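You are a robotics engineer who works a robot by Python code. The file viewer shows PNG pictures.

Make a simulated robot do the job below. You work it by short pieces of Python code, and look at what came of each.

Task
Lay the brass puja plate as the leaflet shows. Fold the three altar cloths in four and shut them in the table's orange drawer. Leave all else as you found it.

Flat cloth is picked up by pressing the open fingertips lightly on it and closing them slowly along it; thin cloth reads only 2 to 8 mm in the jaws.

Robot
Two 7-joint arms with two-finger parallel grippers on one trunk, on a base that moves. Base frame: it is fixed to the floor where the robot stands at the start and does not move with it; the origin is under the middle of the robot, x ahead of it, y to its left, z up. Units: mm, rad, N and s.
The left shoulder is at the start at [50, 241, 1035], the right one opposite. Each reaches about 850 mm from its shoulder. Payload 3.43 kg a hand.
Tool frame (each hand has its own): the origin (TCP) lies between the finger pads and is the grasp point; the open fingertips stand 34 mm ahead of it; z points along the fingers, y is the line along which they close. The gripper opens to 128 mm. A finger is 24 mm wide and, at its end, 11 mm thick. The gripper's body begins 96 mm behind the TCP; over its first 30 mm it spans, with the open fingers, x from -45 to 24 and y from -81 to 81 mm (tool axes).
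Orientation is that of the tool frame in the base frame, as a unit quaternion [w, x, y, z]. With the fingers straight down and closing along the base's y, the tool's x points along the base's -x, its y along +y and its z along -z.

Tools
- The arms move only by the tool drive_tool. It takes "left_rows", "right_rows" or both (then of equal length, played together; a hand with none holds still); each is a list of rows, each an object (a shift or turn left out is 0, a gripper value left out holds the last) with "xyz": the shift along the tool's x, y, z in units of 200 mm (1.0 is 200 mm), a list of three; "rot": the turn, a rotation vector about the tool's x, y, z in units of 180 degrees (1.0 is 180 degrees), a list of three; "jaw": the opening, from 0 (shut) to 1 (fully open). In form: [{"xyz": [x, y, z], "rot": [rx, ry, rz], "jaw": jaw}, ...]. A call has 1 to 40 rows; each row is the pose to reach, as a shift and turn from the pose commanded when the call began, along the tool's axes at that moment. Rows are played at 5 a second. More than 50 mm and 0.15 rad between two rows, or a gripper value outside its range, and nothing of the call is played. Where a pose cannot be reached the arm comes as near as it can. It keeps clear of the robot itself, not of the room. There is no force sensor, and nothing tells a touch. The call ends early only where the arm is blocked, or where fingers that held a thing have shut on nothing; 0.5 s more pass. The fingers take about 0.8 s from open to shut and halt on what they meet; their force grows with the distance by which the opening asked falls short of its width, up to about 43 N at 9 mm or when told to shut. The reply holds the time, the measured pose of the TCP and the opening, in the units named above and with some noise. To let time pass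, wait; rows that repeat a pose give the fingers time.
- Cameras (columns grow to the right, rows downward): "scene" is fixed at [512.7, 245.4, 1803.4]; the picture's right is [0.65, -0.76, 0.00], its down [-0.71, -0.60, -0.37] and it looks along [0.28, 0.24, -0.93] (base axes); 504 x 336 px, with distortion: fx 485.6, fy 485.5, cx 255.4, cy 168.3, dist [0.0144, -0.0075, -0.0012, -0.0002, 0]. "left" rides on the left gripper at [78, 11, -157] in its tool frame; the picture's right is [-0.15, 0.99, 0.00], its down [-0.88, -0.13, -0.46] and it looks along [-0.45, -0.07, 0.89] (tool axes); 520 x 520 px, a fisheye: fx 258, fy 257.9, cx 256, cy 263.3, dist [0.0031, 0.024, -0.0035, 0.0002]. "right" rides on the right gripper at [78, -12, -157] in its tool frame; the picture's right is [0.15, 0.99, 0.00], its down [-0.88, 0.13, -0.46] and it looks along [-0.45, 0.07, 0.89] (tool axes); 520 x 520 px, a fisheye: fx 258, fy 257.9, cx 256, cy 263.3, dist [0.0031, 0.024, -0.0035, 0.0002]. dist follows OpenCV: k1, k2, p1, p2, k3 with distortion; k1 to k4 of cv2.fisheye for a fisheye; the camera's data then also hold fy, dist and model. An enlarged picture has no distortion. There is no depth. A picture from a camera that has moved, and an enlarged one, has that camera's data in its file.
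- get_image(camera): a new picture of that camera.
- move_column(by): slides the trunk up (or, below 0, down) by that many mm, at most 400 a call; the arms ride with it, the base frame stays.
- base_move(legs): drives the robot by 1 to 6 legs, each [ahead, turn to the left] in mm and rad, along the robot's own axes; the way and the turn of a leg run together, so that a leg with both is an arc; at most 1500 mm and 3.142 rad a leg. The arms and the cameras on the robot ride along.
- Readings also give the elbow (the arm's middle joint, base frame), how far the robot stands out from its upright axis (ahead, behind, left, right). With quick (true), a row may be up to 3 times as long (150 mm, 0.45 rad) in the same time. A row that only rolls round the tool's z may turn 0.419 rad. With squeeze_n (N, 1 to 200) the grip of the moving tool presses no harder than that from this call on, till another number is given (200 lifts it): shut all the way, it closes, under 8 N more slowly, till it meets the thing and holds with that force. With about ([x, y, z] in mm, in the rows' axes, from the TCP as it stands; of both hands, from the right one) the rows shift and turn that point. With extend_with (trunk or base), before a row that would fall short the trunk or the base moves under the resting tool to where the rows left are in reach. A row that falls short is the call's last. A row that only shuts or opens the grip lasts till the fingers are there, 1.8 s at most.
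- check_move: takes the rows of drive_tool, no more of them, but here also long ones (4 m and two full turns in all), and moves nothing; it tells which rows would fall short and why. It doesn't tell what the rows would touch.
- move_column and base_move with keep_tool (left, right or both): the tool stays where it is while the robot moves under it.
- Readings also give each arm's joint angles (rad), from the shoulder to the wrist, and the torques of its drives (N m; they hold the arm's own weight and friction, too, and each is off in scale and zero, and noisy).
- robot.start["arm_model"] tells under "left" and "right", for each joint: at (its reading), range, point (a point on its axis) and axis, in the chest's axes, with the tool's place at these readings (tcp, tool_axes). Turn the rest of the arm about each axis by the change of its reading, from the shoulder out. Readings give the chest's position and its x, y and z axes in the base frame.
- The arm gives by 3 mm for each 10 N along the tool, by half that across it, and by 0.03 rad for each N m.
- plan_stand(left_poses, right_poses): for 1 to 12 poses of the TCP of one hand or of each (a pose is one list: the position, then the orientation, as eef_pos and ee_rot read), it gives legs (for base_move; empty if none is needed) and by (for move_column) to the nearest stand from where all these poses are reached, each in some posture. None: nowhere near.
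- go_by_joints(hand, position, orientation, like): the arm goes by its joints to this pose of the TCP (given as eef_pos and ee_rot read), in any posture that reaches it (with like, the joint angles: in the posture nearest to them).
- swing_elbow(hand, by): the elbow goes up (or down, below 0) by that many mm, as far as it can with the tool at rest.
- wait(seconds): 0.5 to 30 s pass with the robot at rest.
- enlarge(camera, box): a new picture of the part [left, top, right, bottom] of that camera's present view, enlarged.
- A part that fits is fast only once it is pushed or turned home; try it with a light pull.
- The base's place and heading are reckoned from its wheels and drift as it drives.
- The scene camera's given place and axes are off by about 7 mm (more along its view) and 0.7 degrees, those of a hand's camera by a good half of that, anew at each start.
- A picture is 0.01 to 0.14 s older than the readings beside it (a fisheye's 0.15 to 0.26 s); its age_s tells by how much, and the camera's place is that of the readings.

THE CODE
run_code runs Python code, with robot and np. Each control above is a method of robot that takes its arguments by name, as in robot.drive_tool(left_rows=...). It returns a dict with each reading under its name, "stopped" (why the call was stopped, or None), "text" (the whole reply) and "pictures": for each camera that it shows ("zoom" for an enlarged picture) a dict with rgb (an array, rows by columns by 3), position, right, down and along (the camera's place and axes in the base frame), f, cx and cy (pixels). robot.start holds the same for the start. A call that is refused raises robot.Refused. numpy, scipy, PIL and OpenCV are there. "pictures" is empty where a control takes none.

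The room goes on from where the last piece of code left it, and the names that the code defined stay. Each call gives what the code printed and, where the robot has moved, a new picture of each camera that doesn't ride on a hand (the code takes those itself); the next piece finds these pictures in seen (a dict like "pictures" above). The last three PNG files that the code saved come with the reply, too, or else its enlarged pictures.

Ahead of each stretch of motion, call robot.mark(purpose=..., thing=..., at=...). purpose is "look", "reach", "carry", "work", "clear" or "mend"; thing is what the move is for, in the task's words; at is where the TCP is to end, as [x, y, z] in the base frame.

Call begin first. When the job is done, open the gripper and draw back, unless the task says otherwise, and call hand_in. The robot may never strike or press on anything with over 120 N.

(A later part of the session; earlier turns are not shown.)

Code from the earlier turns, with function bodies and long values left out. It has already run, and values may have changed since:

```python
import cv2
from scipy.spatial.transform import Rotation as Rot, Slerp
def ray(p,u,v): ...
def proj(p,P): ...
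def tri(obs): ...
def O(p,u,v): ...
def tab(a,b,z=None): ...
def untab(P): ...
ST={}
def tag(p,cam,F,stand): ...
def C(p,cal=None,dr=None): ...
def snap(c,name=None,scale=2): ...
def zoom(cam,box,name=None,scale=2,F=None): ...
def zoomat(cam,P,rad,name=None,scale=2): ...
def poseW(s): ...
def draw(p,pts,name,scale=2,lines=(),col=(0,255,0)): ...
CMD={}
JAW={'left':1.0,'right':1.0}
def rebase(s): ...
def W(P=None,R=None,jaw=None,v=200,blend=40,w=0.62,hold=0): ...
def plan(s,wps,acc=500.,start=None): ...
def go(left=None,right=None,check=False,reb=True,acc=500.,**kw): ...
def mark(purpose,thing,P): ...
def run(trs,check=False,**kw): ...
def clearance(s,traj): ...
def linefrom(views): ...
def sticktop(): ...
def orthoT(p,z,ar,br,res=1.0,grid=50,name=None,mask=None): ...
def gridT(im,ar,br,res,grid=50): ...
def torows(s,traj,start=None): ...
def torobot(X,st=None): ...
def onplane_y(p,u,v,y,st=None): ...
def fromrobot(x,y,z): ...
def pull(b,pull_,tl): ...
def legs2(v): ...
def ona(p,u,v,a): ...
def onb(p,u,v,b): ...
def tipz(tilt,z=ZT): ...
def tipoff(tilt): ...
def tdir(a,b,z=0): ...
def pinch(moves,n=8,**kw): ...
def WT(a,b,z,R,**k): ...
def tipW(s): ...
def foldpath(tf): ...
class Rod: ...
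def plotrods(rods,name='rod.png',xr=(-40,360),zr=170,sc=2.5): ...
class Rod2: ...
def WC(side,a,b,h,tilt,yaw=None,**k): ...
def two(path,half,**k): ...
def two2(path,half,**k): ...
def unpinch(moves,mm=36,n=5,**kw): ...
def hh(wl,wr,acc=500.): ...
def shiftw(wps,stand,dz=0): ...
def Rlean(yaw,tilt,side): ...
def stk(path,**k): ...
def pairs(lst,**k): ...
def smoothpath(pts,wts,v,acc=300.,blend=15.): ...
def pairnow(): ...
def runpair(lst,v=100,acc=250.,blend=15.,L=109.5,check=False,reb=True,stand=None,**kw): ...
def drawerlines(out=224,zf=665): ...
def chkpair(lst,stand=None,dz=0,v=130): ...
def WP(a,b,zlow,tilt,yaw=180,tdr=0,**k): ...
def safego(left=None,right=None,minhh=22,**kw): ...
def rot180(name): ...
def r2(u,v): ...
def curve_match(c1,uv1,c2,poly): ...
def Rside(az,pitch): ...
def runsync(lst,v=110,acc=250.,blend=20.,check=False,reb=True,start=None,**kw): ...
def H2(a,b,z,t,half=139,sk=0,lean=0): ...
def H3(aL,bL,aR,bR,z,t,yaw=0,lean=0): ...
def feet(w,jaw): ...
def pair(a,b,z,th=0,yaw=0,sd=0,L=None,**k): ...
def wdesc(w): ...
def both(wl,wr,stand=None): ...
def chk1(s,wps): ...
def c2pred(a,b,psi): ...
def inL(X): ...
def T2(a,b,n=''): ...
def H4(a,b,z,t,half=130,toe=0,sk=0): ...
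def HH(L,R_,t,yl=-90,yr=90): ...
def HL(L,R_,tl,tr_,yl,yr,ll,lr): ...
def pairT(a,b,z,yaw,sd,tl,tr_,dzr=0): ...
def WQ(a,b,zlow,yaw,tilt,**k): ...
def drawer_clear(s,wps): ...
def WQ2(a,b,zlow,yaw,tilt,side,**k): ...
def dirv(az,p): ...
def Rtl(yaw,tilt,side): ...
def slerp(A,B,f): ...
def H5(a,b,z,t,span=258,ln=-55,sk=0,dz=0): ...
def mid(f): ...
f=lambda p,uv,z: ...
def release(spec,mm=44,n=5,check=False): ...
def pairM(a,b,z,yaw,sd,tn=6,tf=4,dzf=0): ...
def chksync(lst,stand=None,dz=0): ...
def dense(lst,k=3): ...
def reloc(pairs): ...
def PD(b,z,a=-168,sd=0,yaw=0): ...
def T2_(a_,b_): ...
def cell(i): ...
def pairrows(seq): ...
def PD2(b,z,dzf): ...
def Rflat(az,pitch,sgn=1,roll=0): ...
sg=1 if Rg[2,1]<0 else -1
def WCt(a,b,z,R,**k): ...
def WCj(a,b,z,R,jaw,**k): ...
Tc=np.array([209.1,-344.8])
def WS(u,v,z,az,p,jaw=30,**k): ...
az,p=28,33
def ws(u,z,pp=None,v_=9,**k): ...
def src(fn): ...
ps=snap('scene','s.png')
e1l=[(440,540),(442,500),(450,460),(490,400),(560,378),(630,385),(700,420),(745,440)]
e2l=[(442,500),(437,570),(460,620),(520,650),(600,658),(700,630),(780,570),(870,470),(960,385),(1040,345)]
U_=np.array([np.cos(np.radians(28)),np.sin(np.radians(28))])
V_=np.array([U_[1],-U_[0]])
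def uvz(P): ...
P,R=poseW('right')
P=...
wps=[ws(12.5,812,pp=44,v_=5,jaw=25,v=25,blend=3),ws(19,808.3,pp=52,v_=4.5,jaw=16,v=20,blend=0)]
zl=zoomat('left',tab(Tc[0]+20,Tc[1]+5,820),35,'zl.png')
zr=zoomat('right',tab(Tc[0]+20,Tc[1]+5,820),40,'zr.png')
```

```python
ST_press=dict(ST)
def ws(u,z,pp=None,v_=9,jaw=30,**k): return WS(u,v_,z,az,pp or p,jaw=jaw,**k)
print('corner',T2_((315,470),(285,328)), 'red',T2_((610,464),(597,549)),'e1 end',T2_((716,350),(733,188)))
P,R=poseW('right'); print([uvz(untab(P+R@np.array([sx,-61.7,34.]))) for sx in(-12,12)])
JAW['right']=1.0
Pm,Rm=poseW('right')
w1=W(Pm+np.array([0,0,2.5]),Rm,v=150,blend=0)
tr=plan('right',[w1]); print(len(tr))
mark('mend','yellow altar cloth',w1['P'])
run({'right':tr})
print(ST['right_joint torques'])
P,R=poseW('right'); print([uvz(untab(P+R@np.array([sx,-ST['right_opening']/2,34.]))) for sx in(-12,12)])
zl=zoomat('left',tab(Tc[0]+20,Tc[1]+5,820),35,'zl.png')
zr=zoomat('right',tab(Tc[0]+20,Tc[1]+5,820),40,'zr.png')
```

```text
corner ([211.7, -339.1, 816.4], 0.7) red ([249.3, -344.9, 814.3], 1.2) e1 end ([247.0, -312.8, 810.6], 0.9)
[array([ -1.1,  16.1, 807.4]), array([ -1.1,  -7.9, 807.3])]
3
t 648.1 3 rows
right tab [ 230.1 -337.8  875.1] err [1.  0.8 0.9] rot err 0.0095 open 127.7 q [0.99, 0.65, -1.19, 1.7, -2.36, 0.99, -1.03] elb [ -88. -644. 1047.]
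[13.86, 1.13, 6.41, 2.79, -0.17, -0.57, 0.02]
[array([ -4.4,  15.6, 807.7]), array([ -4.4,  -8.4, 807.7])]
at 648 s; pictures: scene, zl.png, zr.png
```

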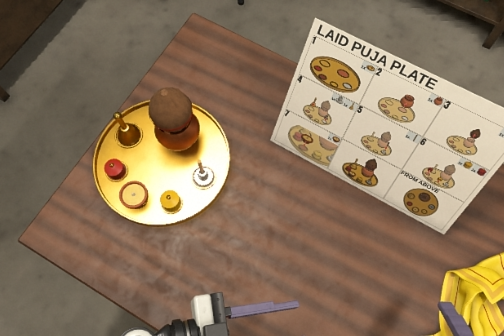

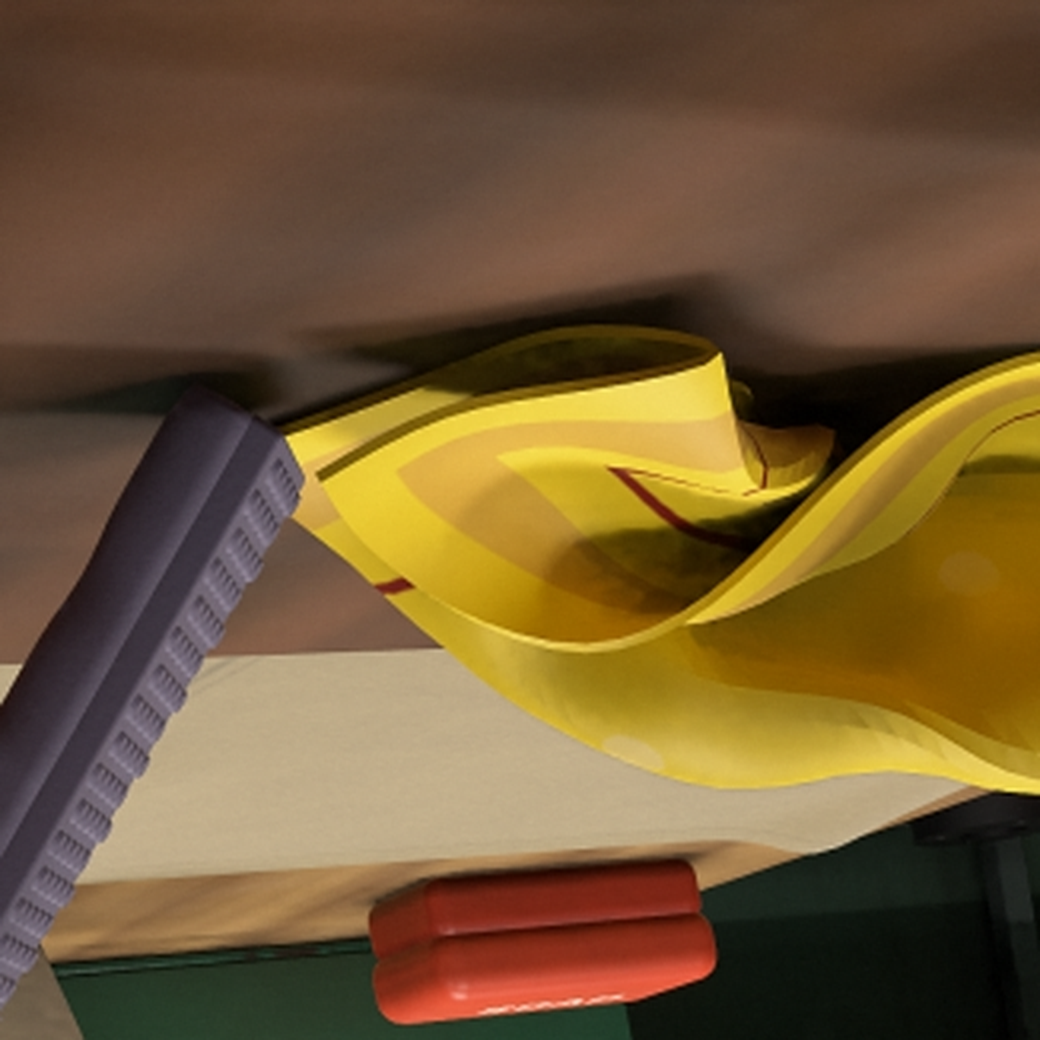

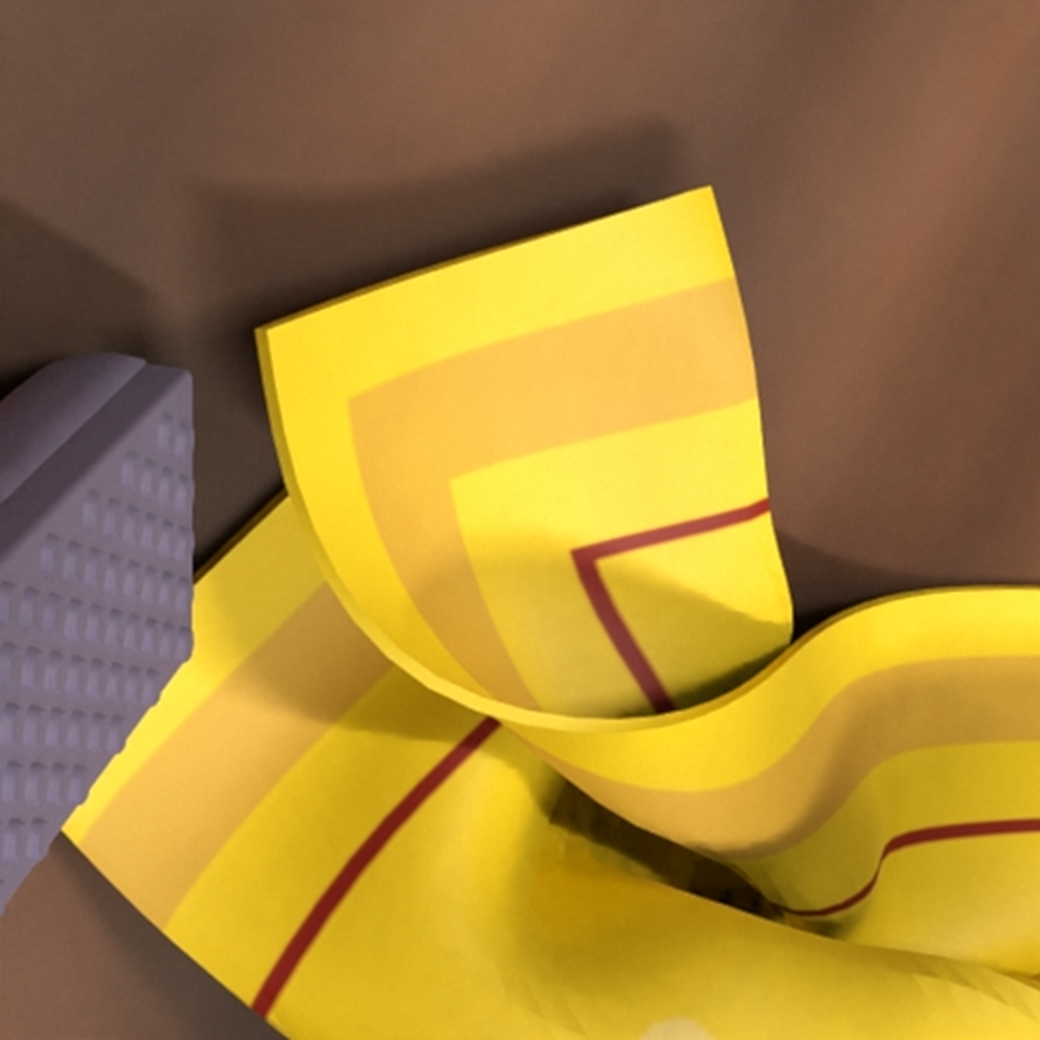

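```python
AM=robot.start['arm_model']['right']; print({k:(type(v).__name__) for k,v in AM.items()})
try:
    js=AM['joints']; q=np.array(ST_press['right_joint angles'])
    T=np.eye(4); ax=[];pt=[]
    for j,qq in zip(js,q):
        a_=T[:3,:3]@np.array(j['axis']); p_=T[:3,:3]@np.array(j['point'])+T[:3,3]; ax.append(a_); pt.append(p_)
        Rj=Rot.from_rotvec(a_*(qq-j['at'])).as_matrix(); M=np.eye(4); M[:3,:3]=Rj; M[:3,3]=p_-Rj@p_; T=M@T
    tcp=T[:3,:3]@np.array(AM['tcp'])+T[:3,3]; Rt=T[:3,:3]@np.array(AM['tool_axes']).T
    cp=tcp+Rt@np.array([0,-72,32.]); J=np.array([np.cross(a_,cp-p_)/1000 for a_,p_ in zip(ax,pt)])
    dt=np.array(ST_press['right_joint torques'])-np.array(ST['right_joint torques'])
    F,res,_,_=np.linalg.lstsq(J,dt,rcond=None); print('force on table',F.round(1),np.linalg.norm(F).round(1),(J@F-dt).round(2))
except Exception as e: print('err',e, AM)
```

```text
{'at': 'list', 'range': 'list', 'point': 'list', 'axis': 'list', 'slides': 'list', 'tcp': 'list', 'tool_axes': 'list'}
err 'joints' {'at': [2.11831, 0.01868, -1.52926, 1.42558, -1.03376, 1.69053, -1.68948], 'range': [[-1.15192, 2.96706], [-0.40143, 2.56563], [-2.56563, 2.56563], [0.03491, 2.51327], [-2.86234, 2.86234], [-2.00713, 2.00713], [-3.00197, 3.00197]], 'point': [[50.0, -176.8, 0.0], [50.0, -241.2, 0.0], [129.4, -242.9, 48.4], [314.5, -226.9, 162.3], [342.7, -135.6, 183.9], [366.8, 65.5, 208.4], [366.8, 65.6, 153.4]], 'axis': [[0.0, -1.0, 0.0], [0.5206, 0.0, -0.8538], [0.8536, -0.0186, 0.5205], [-0.5208, -0.0414, 0.8527], [0.1179, 0.9858, 0.1199], [-0.9929, 0.1188, -0.0007], [0.0007, 0.0004, -1.0]], 'slides': [False, False, False, False, False, False, False], 'tcp': [367.0, 65.6, -27.6], 'tool_axes': [[-1.0, 0.0004, -0.0007], [0.0004, 1.0, 0.0004], [0.0007, 0.0004, -1.0]]}
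at 648 s; pictures: none, as the robot has not moved
```

```python
q=np.array(ST_press['right_joint angles'])
T=np.eye(4); ax=[];pt=[]
for i in range(7):
    a_=T[:3,:3]@np.array(AM['axis'][i]); p_=T[:3,:3]@np.array(AM['point'][i])+T[:3,3]; ax.append(a_); pt.append(p_)
    Rj=Rot.from_rotvec(a_*(q[i]-AM['at'][i])).as_matrix(); M=np.eye(4); M[:3,:3]=Rj; M[:3,3]=p_-Rj@p_; T=M@T
tcp=T[:3,:3]@np.array(AM['tcp'])+T[:3,3]; Rt=T[:3,:3]@np.array(AM['tool_axes']).T
print(tcp.round(),Rt.round(2))
cp=tcp+Rt@np.array([0,-72,32.]); J=np.array([np.cross(a_,cp-p_)/1000 for a_,p_ in zip(ax,pt)])
dt=np.array(ST_press['right_joint torques'])-np.array(ST['right_joint torques'])
F,res,_,_=np.linalg.lstsq(J,dt,rcond=None); print('force on table',F.round(1),np.linalg.norm(F).round(1),(J@F-dt).round(2))
ps2=snap('scene'); d=np.abs(ps2['rgb'].astype(int)-ps['rgb'].astype(int)).sum(2); 
print(cv2.phaseCorrelate(np.float32(cv2.cvtColor(ps['rgb'],cv2.COLOR_RGB2GRAY)[60:240,10:250]),np.float32(cv2.cvtColor(ps2['rgb'],cv2.COLOR_RGB2GRAY)[60:240,10:250])))
```

```text
[ 598. -111. -311.] [[-0.48  0.66  0.58]
 [ 0.88  0.36  0.31]
 [-0.    0.65 -0.76]]
force on table [-19.   -6.8 -35. ] 40.4 [ 0.6  -0.31 -0.43 -0.47  0.53  0.47 -0.  ]
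((-0.004343430327182318, 0.0019963397880928824), 0.9971194846983309)
at 648 s; pictures: none, as the robot has not moved
```

```python
rebase('right'); P0,R0=CMD['right']; wf=ws(-4,810.5,pp=44,v_=2,jaw=20); P1,R1=wf['P'],wf['R']
zt=R0[:,2]; Pa=P0-15*zt; Pb=P1-13*R1[:,2]
tr=[(P0-9*zt,R0,1.0),(Pa,R0,20/128),(Pa+(Pb-Pa)*.04,R0,20/128),(Pa+(Pb-Pa)*.15,slerp(R0,R1,.15),20/128),(Pa+(Pb-Pa)*.4,slerp(R0,R1,.4),20/128),(Pa+(Pb-Pa)*.7,slerp(R0,R1,.7),20/128),(Pa+(Pb-Pa)*.92+2*R1[:,2],slerp(R0,R1,.92),20/128),(Pb+8*R1[:,2],R1,20/128),(P1,R1,20/128)]
for (P,R,j),jj in zip(tr,[128,128,128,100,70,40,20,20,20]): print(uvz(untab(P+R@np.array([0,-jj/2,34.]))),uvz(untab(P+R@np.array([0,-jj/2-11,34.]))))
run({'right':tr},check=True)
```

```text
[-10.4   3.6 814.4] [-18.7   3.6 807.3]
[-14.3   3.6 819. ] [-22.6   3.6 811.8]
[-16.    3.5 817.5] [-24.4   3.5 810.4]
[ -9.3   3.4 822.5] [-17.6   3.4 815.2]
[ -7.7   3.  823.3] [-15.7   3.  815.8]
[ -8.5   2.5 822.9] [-16.3   2.5 815.2]
[ -8.7   2.1 820.9] [-16.4   2.1 813. ]
[ -7.6   2.  814. ] [-15.2   2.  806.1]
[ -4.    2.  810.5] [-11.6   2.  802.6]
9 rows; every row is in reach
at 648 s; pictures: scene
```

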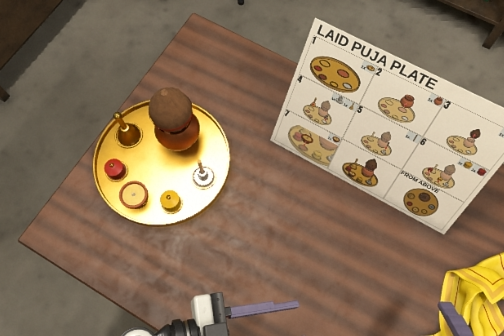

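```python
j=20/128
tr=[(P0-11*zt,R0,0.8),(Pa,R0,j),(Pa+(Pb-Pa)*.03,R0,j),(Pa+(Pb-Pa)*.1,slerp(R0,R1,.1),j),(Pa+(Pb-Pa)*.22,slerp(R0,R1,.22),j),(Pa+(Pb-Pa)*.45,slerp(R0,R1,.45),j),(Pa+(Pb-Pa)*.72,slerp(R0,R1,.72),j),(Pa+(Pb-Pa)*.92+2*R1[:,2],slerp(R0,R1,.92),j),(Pb+8*R1[:,2],R1,j),(P1,R1,j)]
mark('mend','yellow altar cloth',P1)
run({'right':tr})
P,R=poseW('right'); print([uvz(untab(P+R@np.array([sx,-ST['right_opening']/2,34.]))) for sx in(-12,12)])
zl=zoomat('left',tab(Tc[0]+20,Tc[1]+5,820),35,'zl.png')
zr=zoomat('right',tab(Tc[0]+20,Tc[1]+5,820),40,'zr.png')
```

```text
t 650.6 10 rows
right tab [ 191.9 -356.2  841.6] err [-0.8 -0.5 -0.3] rot err 0.0037 open 19.7 q [0.81, 0.78, -1.18, 1.84, -2.58, 0.84, -0.91] elb [-134. -675. 1027.]
[array([ -2.8,  14. , 811. ]), array([ -2.9, -10. , 810.9])]
at 651 s; pictures: scene, zl.png, zr.png
```

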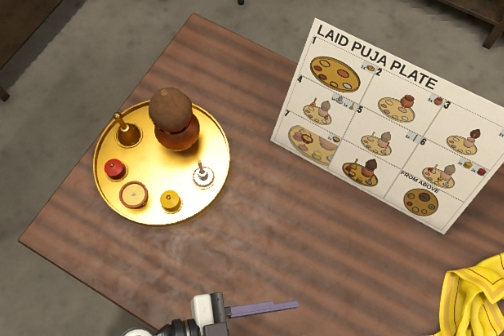

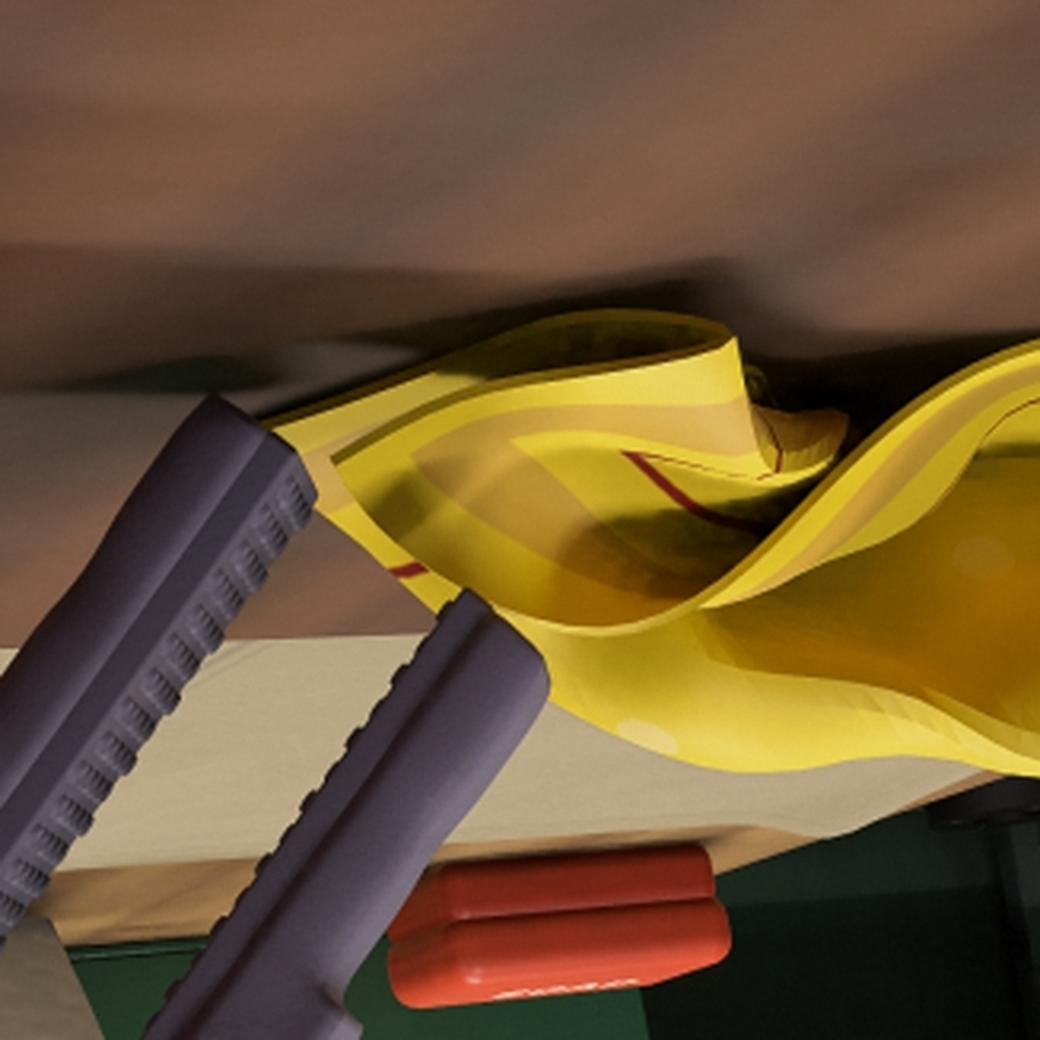

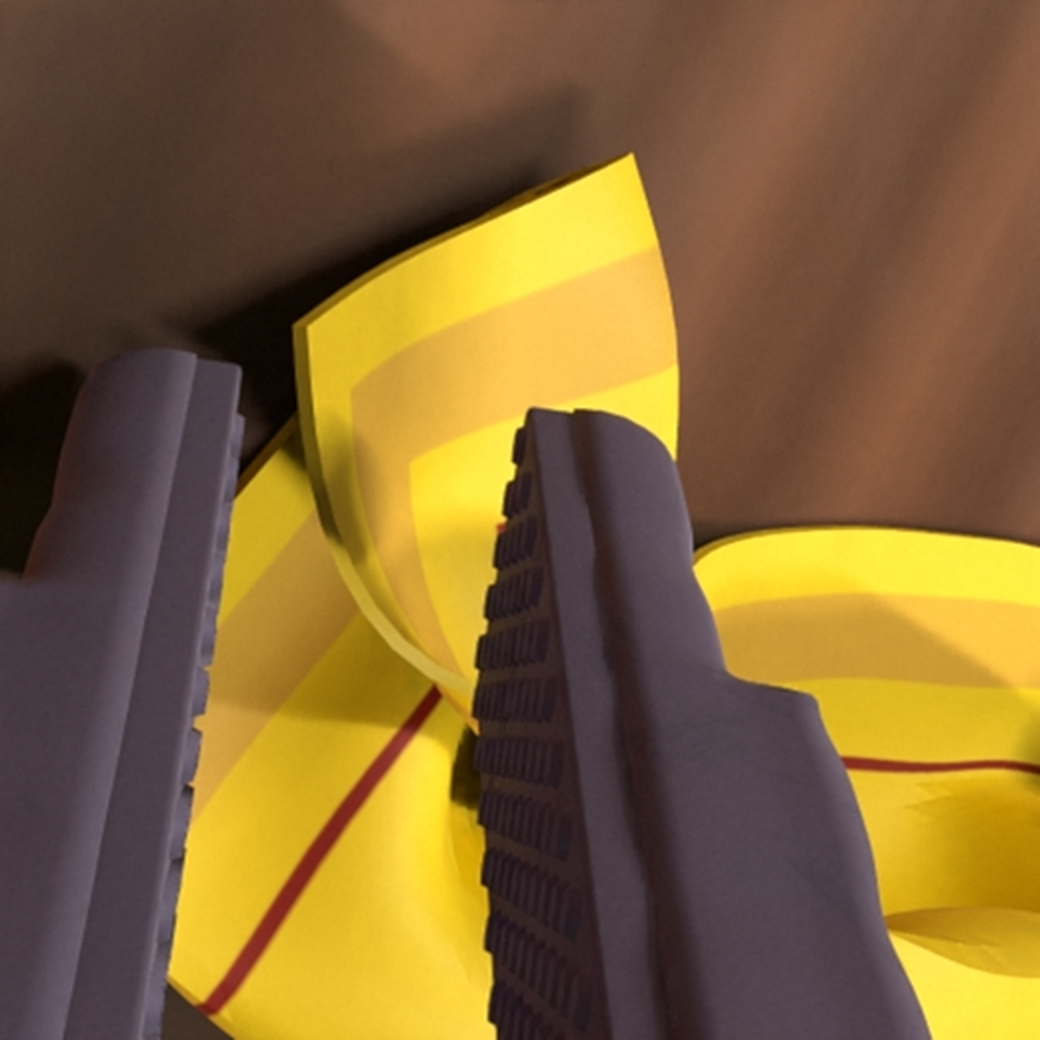

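```python
P,R=poseW('right'); o=ST['right_opening']
pts=[P+R@np.array([sx,sy*o/2,34.]) for sy in(-1,1) for sx in(12,-12)]
for c in(zl,zr): print([((proj(C(c),x)[0]+.5)*2-.5).round().tolist() for x in pts])
draw(zl,pts,'zl.png'); draw(zr,pts,'zr.png')
print(T2_((333,460),(295,326)))
```

```text
[[305.0, 446.0], [328.0, 491.0], [461.0, 570.0], [476.0, 609.0]]
[[249.0, 357.0], [211.0, 651.0], [515.0, 395.0], [463.0, 685.0]]
([211.9, -339.4, 815.2], 2.2)
at 651 s; pictures: zl.png, zr.png
```

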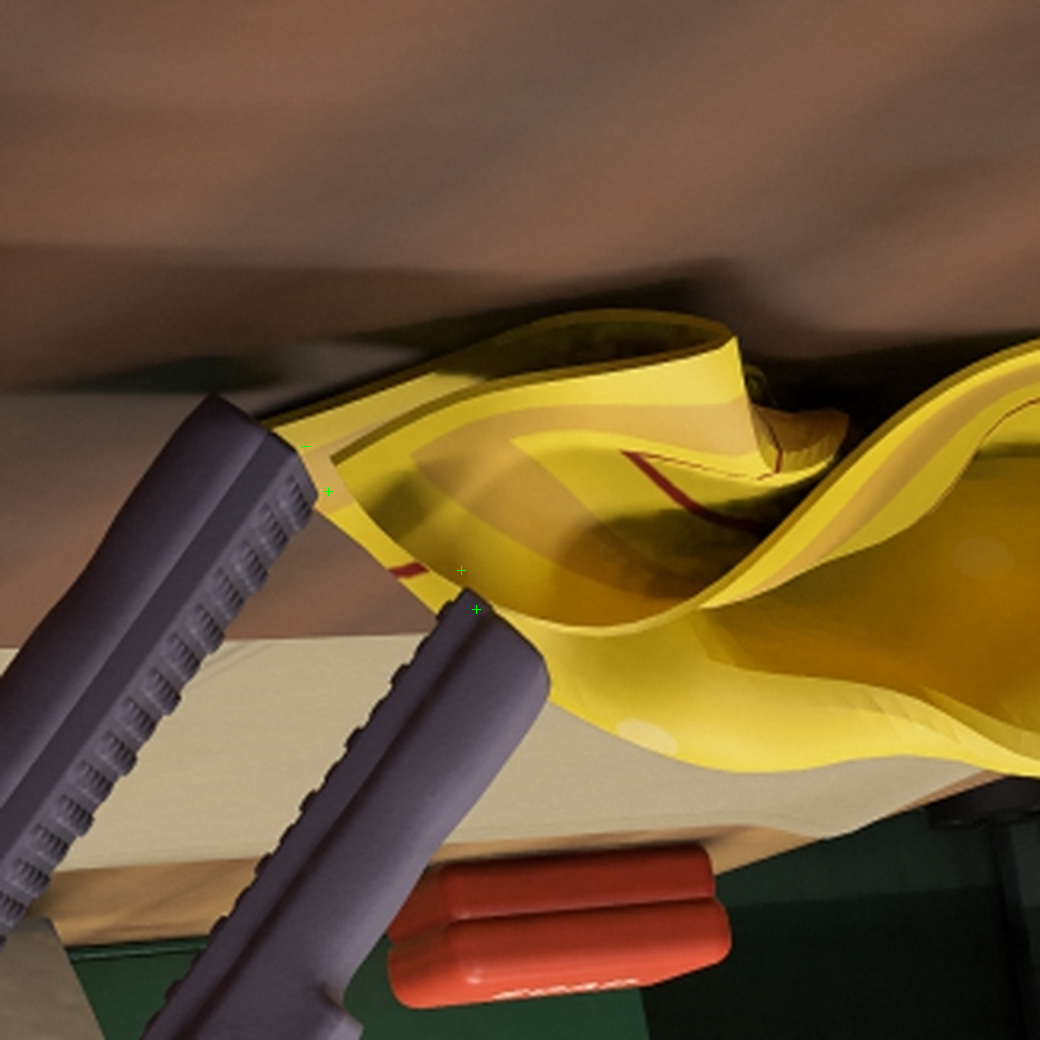

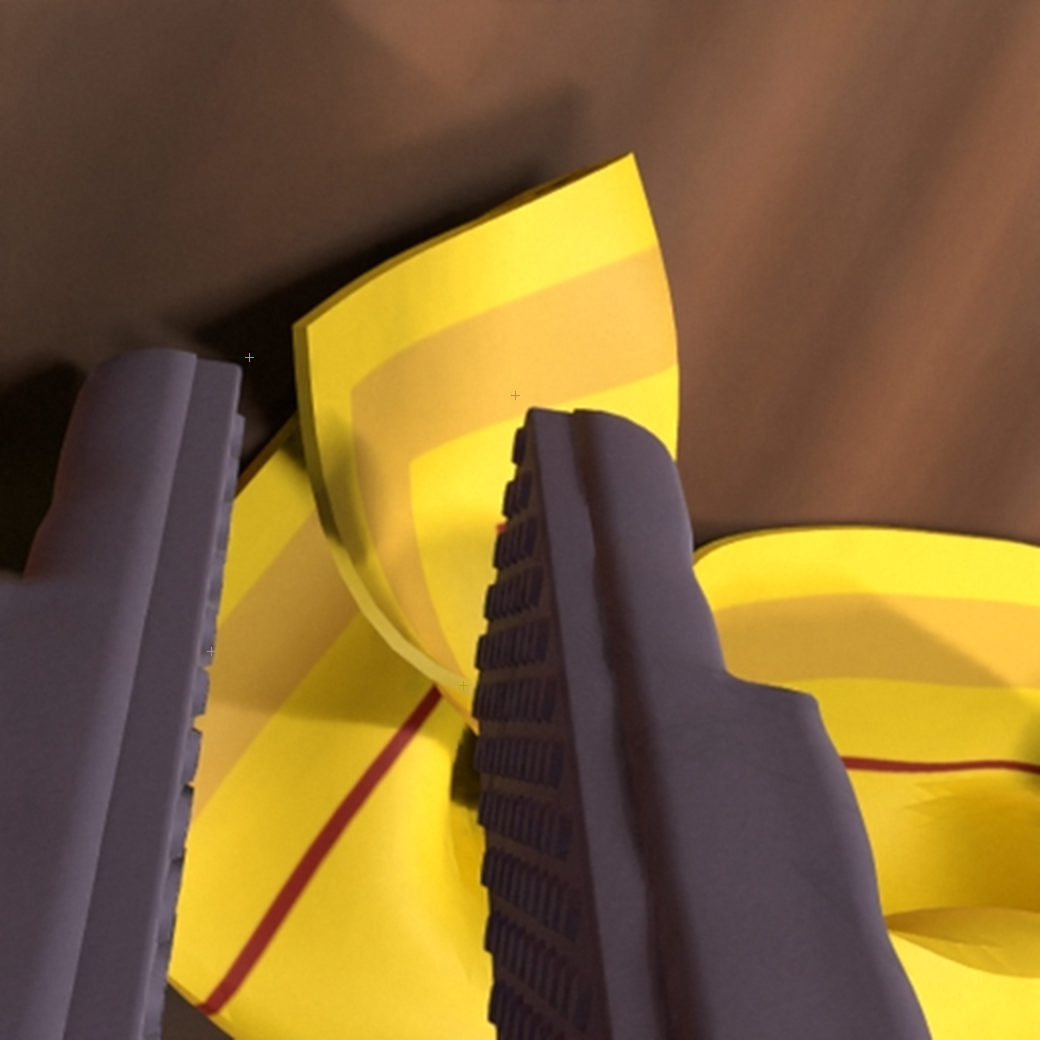

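```python
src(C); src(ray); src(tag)
def T2_(a_,b_):
    X,e=tri([O(C(zl),*a_),O(C(zr),*b_)]); return untab(X).round(1),e[0]
def inT(s,Pt): P,R=poseW(s); return (R.T@(tab(*Pt)-P)).round(1)
for a_,b_ in [((333,460),(295,326)),((736,337),(633,153)),((411,455),(352,388)),((510,438),(410,461))]:
    X,e=T2_(a_,b_); print(X,e,uvz(X),inT('right',X))
e2l=[(333,460),(352,495),(400,550),(470,595),(540,625),(610,630),(690,605),(790,510),(880,410),(960,360),(1040,340)]
for uv in [(302,430),(320,510),(350,580),(400,650),(465,700),(700,550),(760,533),(870,527)]:
    r=curve_match(C(zr),uv,C(zl),e2l); print('e2',uv,r,uvz(r[0]))
e1l=[(333,460),(400,420),(480,390),(570,375),(670,358),(736,337)]
for uv in [(350,285),(420,245),(500,210),(570,180)]:
    r=curve_match(C(zr),uv,C(zl),e1l); print('e1',uv,r,uvz(r[0]))
```

```text
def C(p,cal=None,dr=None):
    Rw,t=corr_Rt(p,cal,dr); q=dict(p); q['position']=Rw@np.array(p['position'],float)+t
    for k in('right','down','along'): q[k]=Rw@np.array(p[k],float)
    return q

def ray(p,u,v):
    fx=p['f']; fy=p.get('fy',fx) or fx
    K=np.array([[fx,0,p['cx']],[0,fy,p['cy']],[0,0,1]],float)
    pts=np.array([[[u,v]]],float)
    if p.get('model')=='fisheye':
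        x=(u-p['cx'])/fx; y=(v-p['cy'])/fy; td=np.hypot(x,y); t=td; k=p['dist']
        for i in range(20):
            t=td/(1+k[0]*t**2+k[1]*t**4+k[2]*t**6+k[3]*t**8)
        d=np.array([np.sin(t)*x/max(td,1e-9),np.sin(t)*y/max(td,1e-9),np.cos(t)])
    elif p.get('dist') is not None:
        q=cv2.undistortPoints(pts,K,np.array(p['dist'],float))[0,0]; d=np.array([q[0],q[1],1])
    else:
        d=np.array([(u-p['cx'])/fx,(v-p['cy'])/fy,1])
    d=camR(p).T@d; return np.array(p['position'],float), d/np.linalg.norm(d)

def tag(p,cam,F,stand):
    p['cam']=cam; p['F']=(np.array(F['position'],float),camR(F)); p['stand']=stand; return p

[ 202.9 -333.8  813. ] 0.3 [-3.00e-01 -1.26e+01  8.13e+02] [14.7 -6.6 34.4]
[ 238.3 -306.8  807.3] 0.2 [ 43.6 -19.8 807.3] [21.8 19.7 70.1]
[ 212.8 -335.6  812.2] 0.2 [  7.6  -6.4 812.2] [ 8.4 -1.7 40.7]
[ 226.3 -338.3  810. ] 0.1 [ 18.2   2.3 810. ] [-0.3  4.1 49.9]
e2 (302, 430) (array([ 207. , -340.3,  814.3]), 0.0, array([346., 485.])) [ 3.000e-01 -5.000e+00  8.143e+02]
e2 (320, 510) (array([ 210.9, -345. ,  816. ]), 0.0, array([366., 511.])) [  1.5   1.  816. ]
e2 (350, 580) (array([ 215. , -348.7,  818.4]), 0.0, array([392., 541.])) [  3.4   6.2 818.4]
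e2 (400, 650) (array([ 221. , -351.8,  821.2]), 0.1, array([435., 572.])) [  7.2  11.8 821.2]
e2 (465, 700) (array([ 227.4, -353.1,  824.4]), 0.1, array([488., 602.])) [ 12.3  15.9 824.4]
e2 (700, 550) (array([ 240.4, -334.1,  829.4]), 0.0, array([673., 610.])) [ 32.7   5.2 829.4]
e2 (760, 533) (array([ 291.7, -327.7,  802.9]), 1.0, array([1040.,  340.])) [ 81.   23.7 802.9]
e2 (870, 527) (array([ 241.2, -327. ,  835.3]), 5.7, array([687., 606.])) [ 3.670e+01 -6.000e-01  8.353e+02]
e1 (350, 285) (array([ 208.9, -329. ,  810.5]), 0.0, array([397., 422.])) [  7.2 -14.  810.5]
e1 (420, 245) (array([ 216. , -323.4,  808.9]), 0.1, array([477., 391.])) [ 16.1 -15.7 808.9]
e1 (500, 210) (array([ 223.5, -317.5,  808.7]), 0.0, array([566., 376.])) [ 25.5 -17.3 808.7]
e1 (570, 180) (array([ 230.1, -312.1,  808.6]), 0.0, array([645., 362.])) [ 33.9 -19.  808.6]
at 651 s; pictures: none, as the robot has not moved
```

```python
und=[(262,420),(340,392),(440,357),(520,325),(580,310),(650,310),(700,318),(730,332)]
for uv in [(238,490),(265,455),(295,420)]:
    r=curve_match(C(zr),uv,C(zl),und); print('under',uv,r,uvz(r[0]), uvz(f(zr,uv,801)))
for uv in [(540,190),(570,176),(600,165)]:
    r=curve_match(C(zr),uv,C(zl),und[2:]); print('under',uv,r,uvz(r[0]), uvz(f(zr,uv,801)))
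for uv in und: print(uv,uvz(f(zl,uv,800.5)),uvz(f(zl,uv,802)))
ps=snap('scene'); zs=zoom('scene',[420,270,504,336],'zs.png',scale=2)
pr=snap('right','r.png')
```

```text
under (238, 490) (array([ 219.2, -346.7,  801. ]), 0.0, array([402., 370.])) [  8.    6.4 801. ] [  8.1   6.5 801. ]
under (265, 455) (array([ 220.2, -343.2,  801.1]), 0.0, array([423., 363.])) [ 10.6   3.8 801.1] [ 10.7   3.9 801. ]
under (295, 420) (array([ 221.8, -339.6,  801. ]), 0.0, array([450., 353.])) [ 13.7   1.4 801. ] [ 13.7   1.4 801. ]
under (540, 190) (array([ 233.9, -313.2,  803.4]), 0.0, array([662., 312.])) [ 36.7 -16.3 803.4] [ 39.8 -15.2 801. ]
under (570, 176) (array([ 235.5, -310.9,  804.4]), 0.0, array([688., 316.])) [ 39.2 -17.5 804.4] [ 43.5 -16.  801. ]
under (600, 165) (array([ 237. , -308.9,  805.5]), 0.0, array([711., 323.])) [ 41.5 -18.6 805.5] [ 47.4 -16.7 801. ]
(262, 420) [ -9.2  24.4 800.5] [ -8.8  17.5 802. ]
(340, 392) [5.000e-01 1.540e+01 8.005e+02] [  0.9   8.6 802. ]
(440, 357) [ 12.4   4.8 800.5] [ 12.6  -1.9 802. ]
(520, 325) [ 21.7  -5.2 800.5] [ 21.8 -11.8 802. ]
(580, 310) [ 28.3  -8.6 800.5] [ 28.2 -15.1 802. ]
(650, 310) [ 35.7  -5.1 800.5] [ 35.5 -11.7 802. ]
(700, 318) [ 41.1   0.9 800.5] [ 40.9  -5.7 802. ]
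(730, 332) [ 44.3   8.8 800.5] [ 44.1   2.1 802. ]
at 651 s; pictures: zs.png, r.png
```

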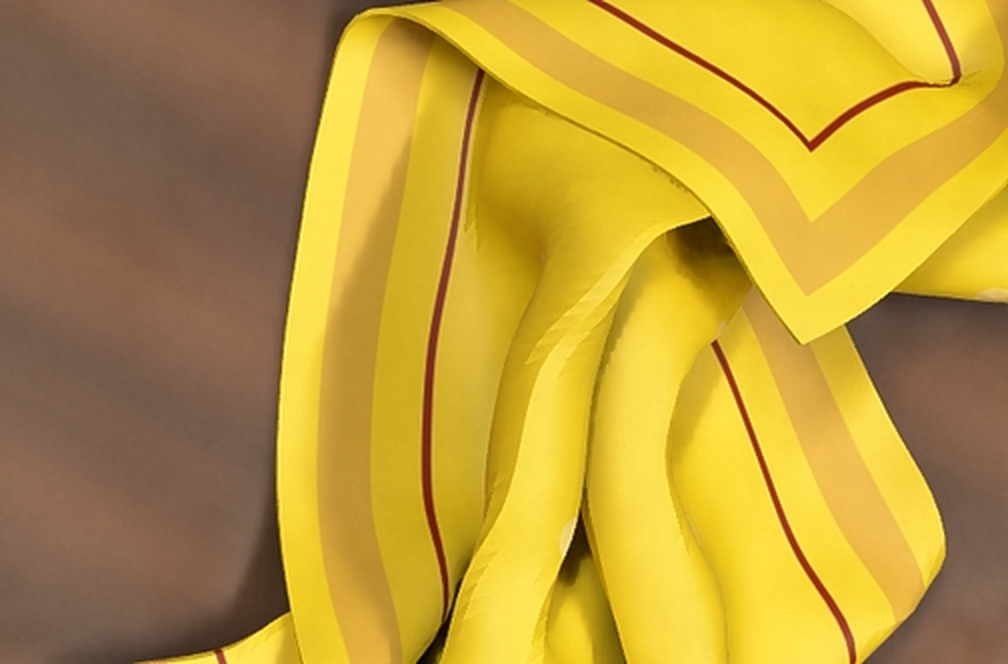

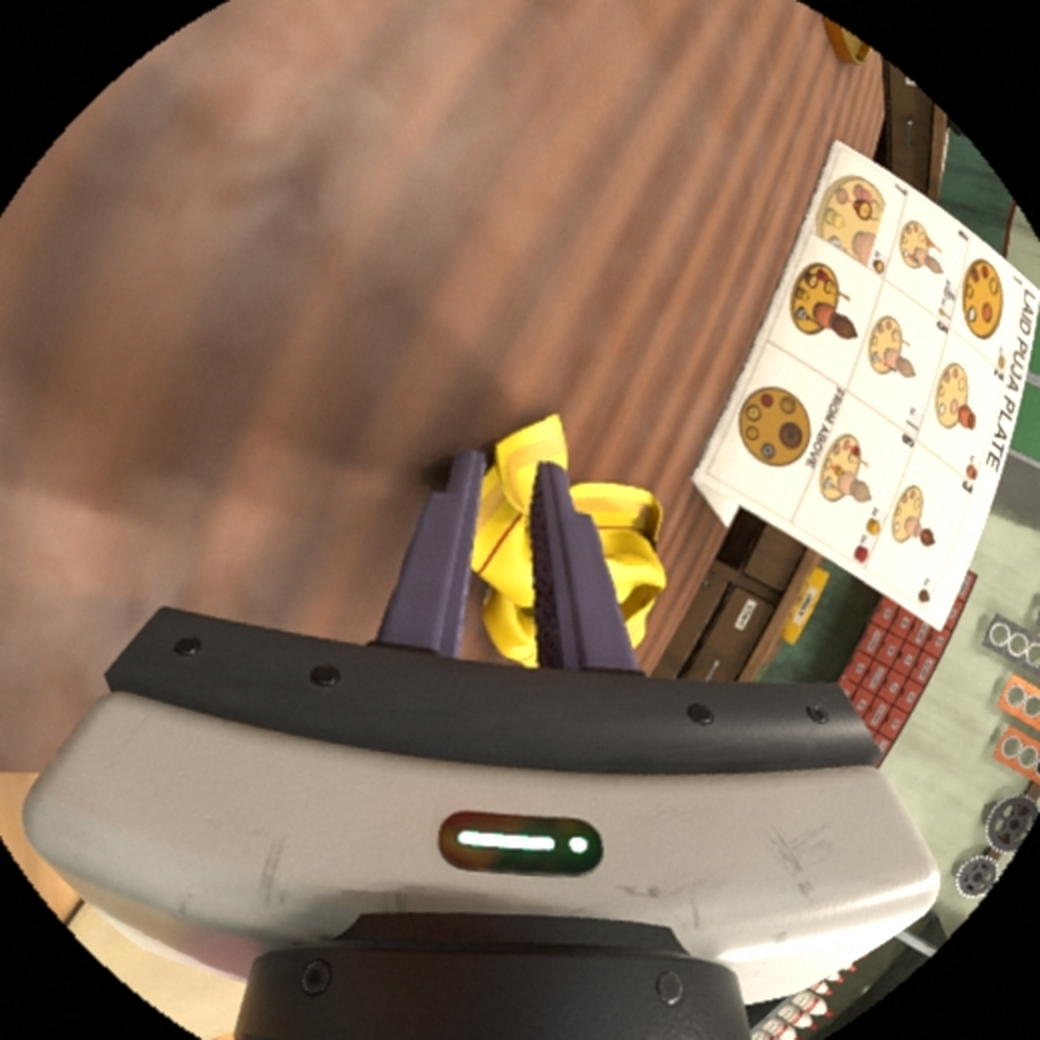

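```python
Tc=np.array([202.9,-333.8]); az=37
U_=np.array([np.cos(np.radians(az)),np.sin(np.radians(az))]); V_=np.array([U_[1],-U_[0]])
wps=[ws(-6,819,pp=66,v_=10,jaw=27,v=90,blend=10),ws(-4.5,816,pp=84,v_=8,jaw=28,v=70,blend=5),ws(-4.5,803.3,pp=85,v_=8,jaw=28,v=35,blend=0)]
print(chk1('right',wps)); print(hh([W()],wps))
rebase('right'); tr=plan('right',wps)
for P,R,j in tr: print(uvz(untab(P+R@np.array([0,-j*64,34.]))),uvz(untab(P+R@np.array([0,j*64,34.]))),round(j*128,1))
print(clearance('right',tr))
```

```text
Traceback (most recent call last):
  File "code375", line 4, in <module>
    wps=[ws(-6,819,pp=66,v_=10,jaw=27,v=90,blend=10),ws(-4.5,816,pp=84,v_=8,jaw=28,v=70,blend=5),ws(-4.5,803.3,pp=85,v_=8,jaw=28,v=35,blend=0)]
         ~~^^^^^^^^^^^^^^^^^^^^^^^^^^^^^^^^^^^^^^^^^
  File "code367", line 2, in ws
    def ws(u,z,pp=None,v_=9,jaw=30,**k): return WS(u,v_,z,az,pp or p,jaw=jaw,**k)
                                                ~~^^^^^^^^^^^^^^^^^^^^^^^^^^^^^^^
TypeError: WS() got multiple values for argument 'v'
at 651 s; pictures: none, as the robot has not moved
```

```python
def ws(u,z,pp,v_,jaw,**k):
    x=WS(u,v_,z,az,pp,jaw=jaw); assert 'jaw' not in k; x.update(k); return x
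wps=[ws(-6,819,66,10,27,v=90,blend=10),ws(-4.5,816,84,8,28,v=70,blend=5),ws(-4.5,803.3,85,8,28,v=35,blend=0)]
print(chk1('right',wps)); print(hh([W()],wps))
rebase('right'); tr=plan('right',wps)
for P,R,j in tr: print(uvz(untab(P+R@np.array([0,-j*64,34.]))),uvz(untab(P+R@np.array([0,j*64,34.]))),round(j*128,1))
print(clearance('right',tr))
```

```text
ok
[184, 178, 173, 165, 155, 146, 142, 140]
[ -4.8  12.8 812.2] [ 11.5  14.7 826.3] 21.7
[ -5.1  11.6 814.2] [ 14.4  12.9 827.6] 23.7
[ -5.6  10.6 816.9] [ 17.1  11.2 829. ] 25.7
[ -5.8   9.7 818.1] [ 19.4   9.8 828.1] 27.0
[ -5.3   9.  817. ] [ 21.3   9.  824.1] 27.5
[ -4.7   8.2 816. ] [ 22.9   8.2 820. ] 27.9
[ -4.5   8.  809.5] [ 23.4   8.  812.1] 28.0
[ -4.5   8.  803.3] [ 23.4   8.  805.7] 28.0
{'pot': (565, 7), 'bell': (684, 7), 'stick': (496, 7), 'red': (645, 7), 'yellow': (507, 7), 'lamp': (565, 7), 'leaflet': (220, 7), 'table': (2.6, 7)}
at 651 s; pictures: scene
```

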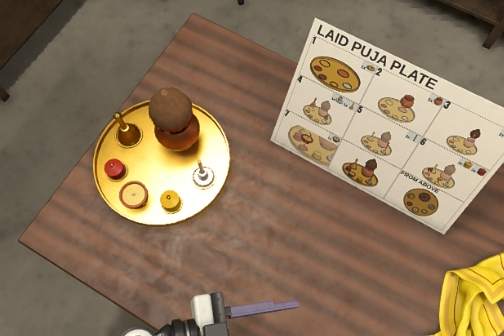

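```python
mark('reach','yellow altar cloth',wps[-1]['P'])
go(right=wps)
P,R=poseW('right'); o=ST['right_opening']; print([uvz(untab(P+R@np.array([0,sy*o/2,34.]))) for sy in(-1,1)])
zl=zoomat('left',tab(Tc[0]+12,Tc[1]+5,815),35,'zl.png')
zr=zoomat('right',tab(Tc[0]+12,Tc[1]+5,810),40,'zr.png')
```

```text
t 652.7 8 rows
right tab [ 213.  -336.1  838. ] err [-0.1 -0.2  0.4] rot err 0.0079 open 26.6 q [1.24, 0.32, -1.35, 1.13, -1.92, 1.45, -1.44] elb [ -20. -550. 1090.]
[array([ -3.6,   8.2, 803. ]), array([ 22.9,   8.1, 805.3])]
at 653 s; pictures: scene, zl.png, zr.png
```

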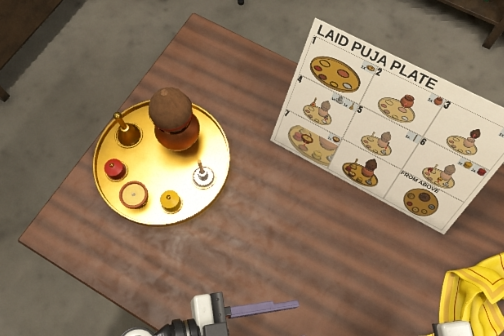

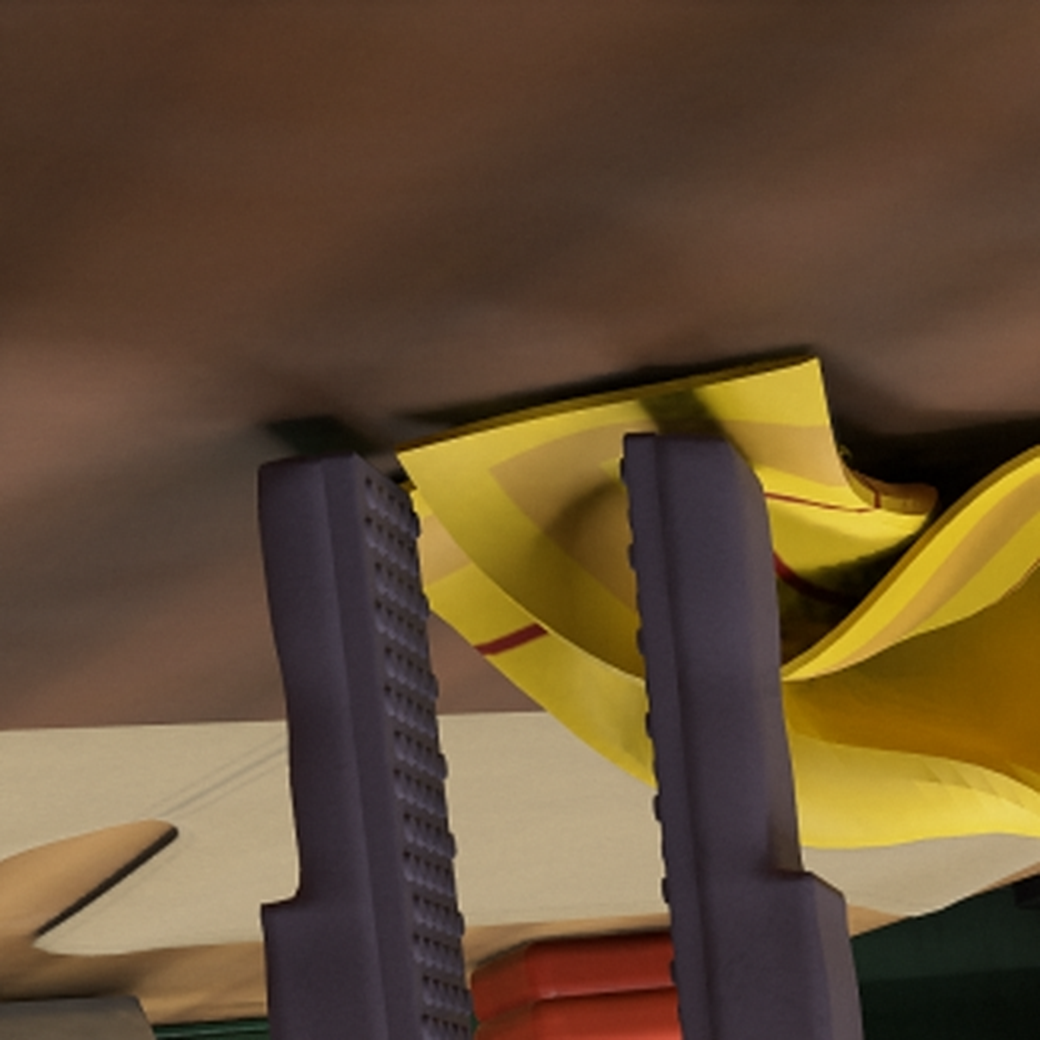

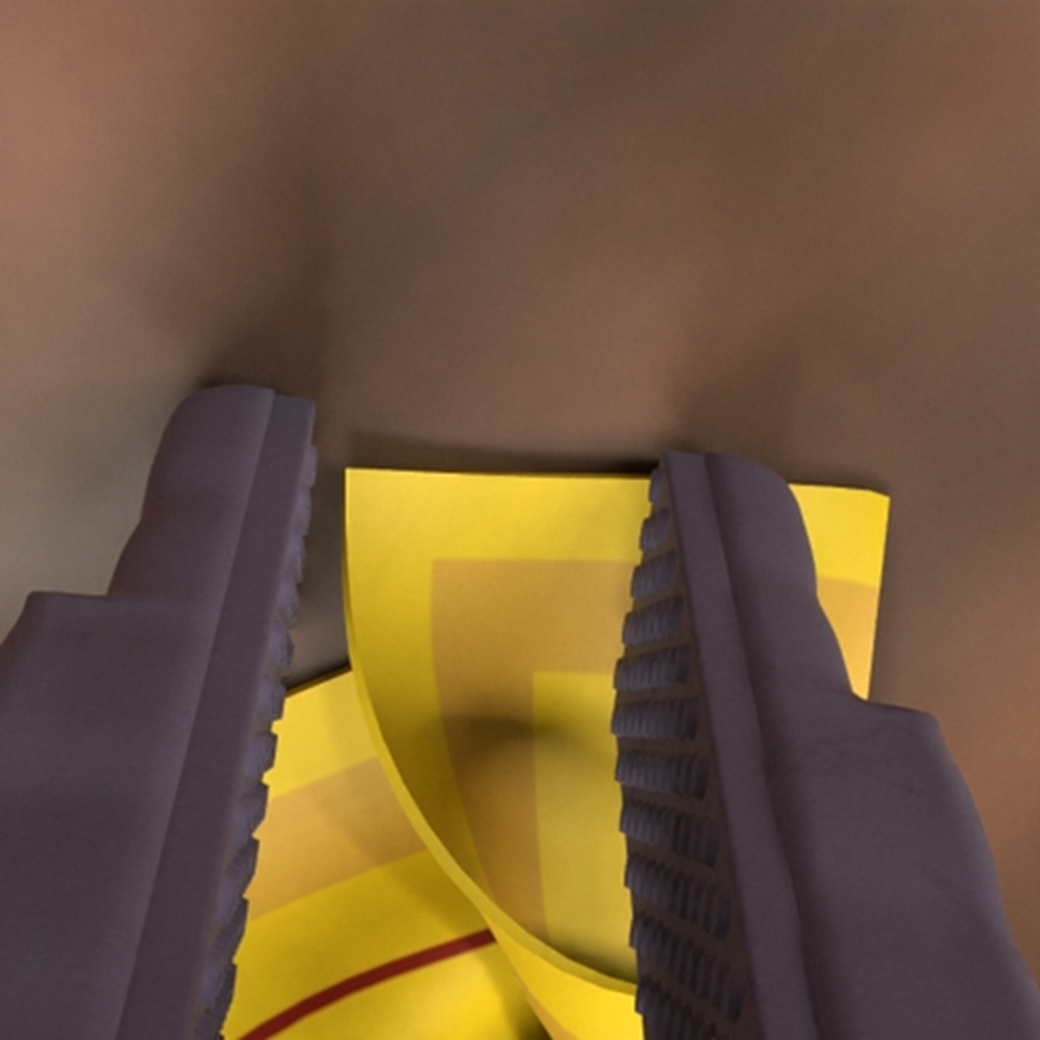

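```python
for a_,b_ in [((398,453),(346,467)),((491,467),(433,561)),((818,359),(888,495))]:
    X,e=T2_(a_,b_); print(X,e,uvz(X),inT('right',X))
e2l=[(398,453),(420,500),(460,555),(520,610),(580,650),(640,677)]
for uv in [(345,560),(352,660),(385,760),(440,850)]:
    r=curve_match(C(zr),uv,C(zl),e2l); print('e2',uv,r,uvz(r[0]),inT('right',r[0]))
pts=[P+R@np.array([sx,sy*o/2,34.]) for sy in(-1,1) for sx in(12,-12)]
for c in(zl,zr): print([((proj(C(c),x)[0]+.5)*2-.5).round().tolist() for x in pts])
```

```text
[ 203.1 -335.8  804.1] 0.2 [ -1.    1.7 804.1] [  6.5 -10.7  33.1]
[ 213.6 -336.4  805.3] 0.2 [  7.    8.5 805.3] [-0.4 -2.6 32.6]
[ 238.4 -306.6  801.7] 0.3 [ 4.470e+01 -4.000e-01  8.017e+02] [ 8.3 34.7 39.5]
e2 (345, 560) (array([ 207.2, -340.6,  808.1]), 0.0, array([423., 505.])) [-7.000e-01  8.000e+00  8.081e+02] [  0.2 -10.   29.1]
e2 (352, 660) (array([ 212.5, -345.3,  812. ]), 0.0, array([458., 553.])) [7.00e-01 1.50e+01 8.12e+02] [-6.8 -8.3 25.4]
e2 (385, 760) (array([ 219. , -348.5,  816.4]), 0.0, array([510., 601.])) [  4.   21.4 816.4] [-13.3  -4.7  21.3]
e2 (440, 850) (array([ 226.1, -349.7,  821. ]), 0.0, array([572., 645.])) [  9.   26.7 821. ] [-18.6   0.7  17.2]
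[[355.0, 433.0], [416.0, 481.0], [609.0, 418.0], [656.0, 466.0]]
[[325.0, 396.0], [291.0, 664.0], [651.0, 442.0], [602.0, 706.0]]
at 653 s; pictures: none, as the robot has not moved
```

```python
wa=ws(-3.4,802.3,80,7.5,26.6,v=20,blend=0); wa['jaw']=None
mark('reach','yellow altar cloth',wa['P'])
go(right=[wa])
zl=zoomat('left',tab(Tc[0]+12,Tc[1]+5,815),35,'zl.png')
zr=zoomat('right',tab(Tc[0]+12,Tc[1]+5,810),40,'zr.png')
P,R=poseW('right'); o=ST['right_opening']; print([uvz(untab(P+R@np.array([0,sy*o/2,34.]))) for sy in(-1,1)],JAW)
```

```text
t 653.5 1 rows
right tab [ 211.  -337.9  838.6] err [-0.6  0.3 -0.5] rot err 0.0097 open 26.6 q [1.21, 0.4, -1.33, 1.26, -1.94, 1.38, -1.39] elb [ -30. -573. 1083.]
[array([ -3.1,   8. , 802.8]), array([ 23.1,   8.2, 807.5])] {'left': np.float64(0.359375), 'right': np.float64(0.21875)}
at 653 s; pictures: scene, zl.png, zr.png
```

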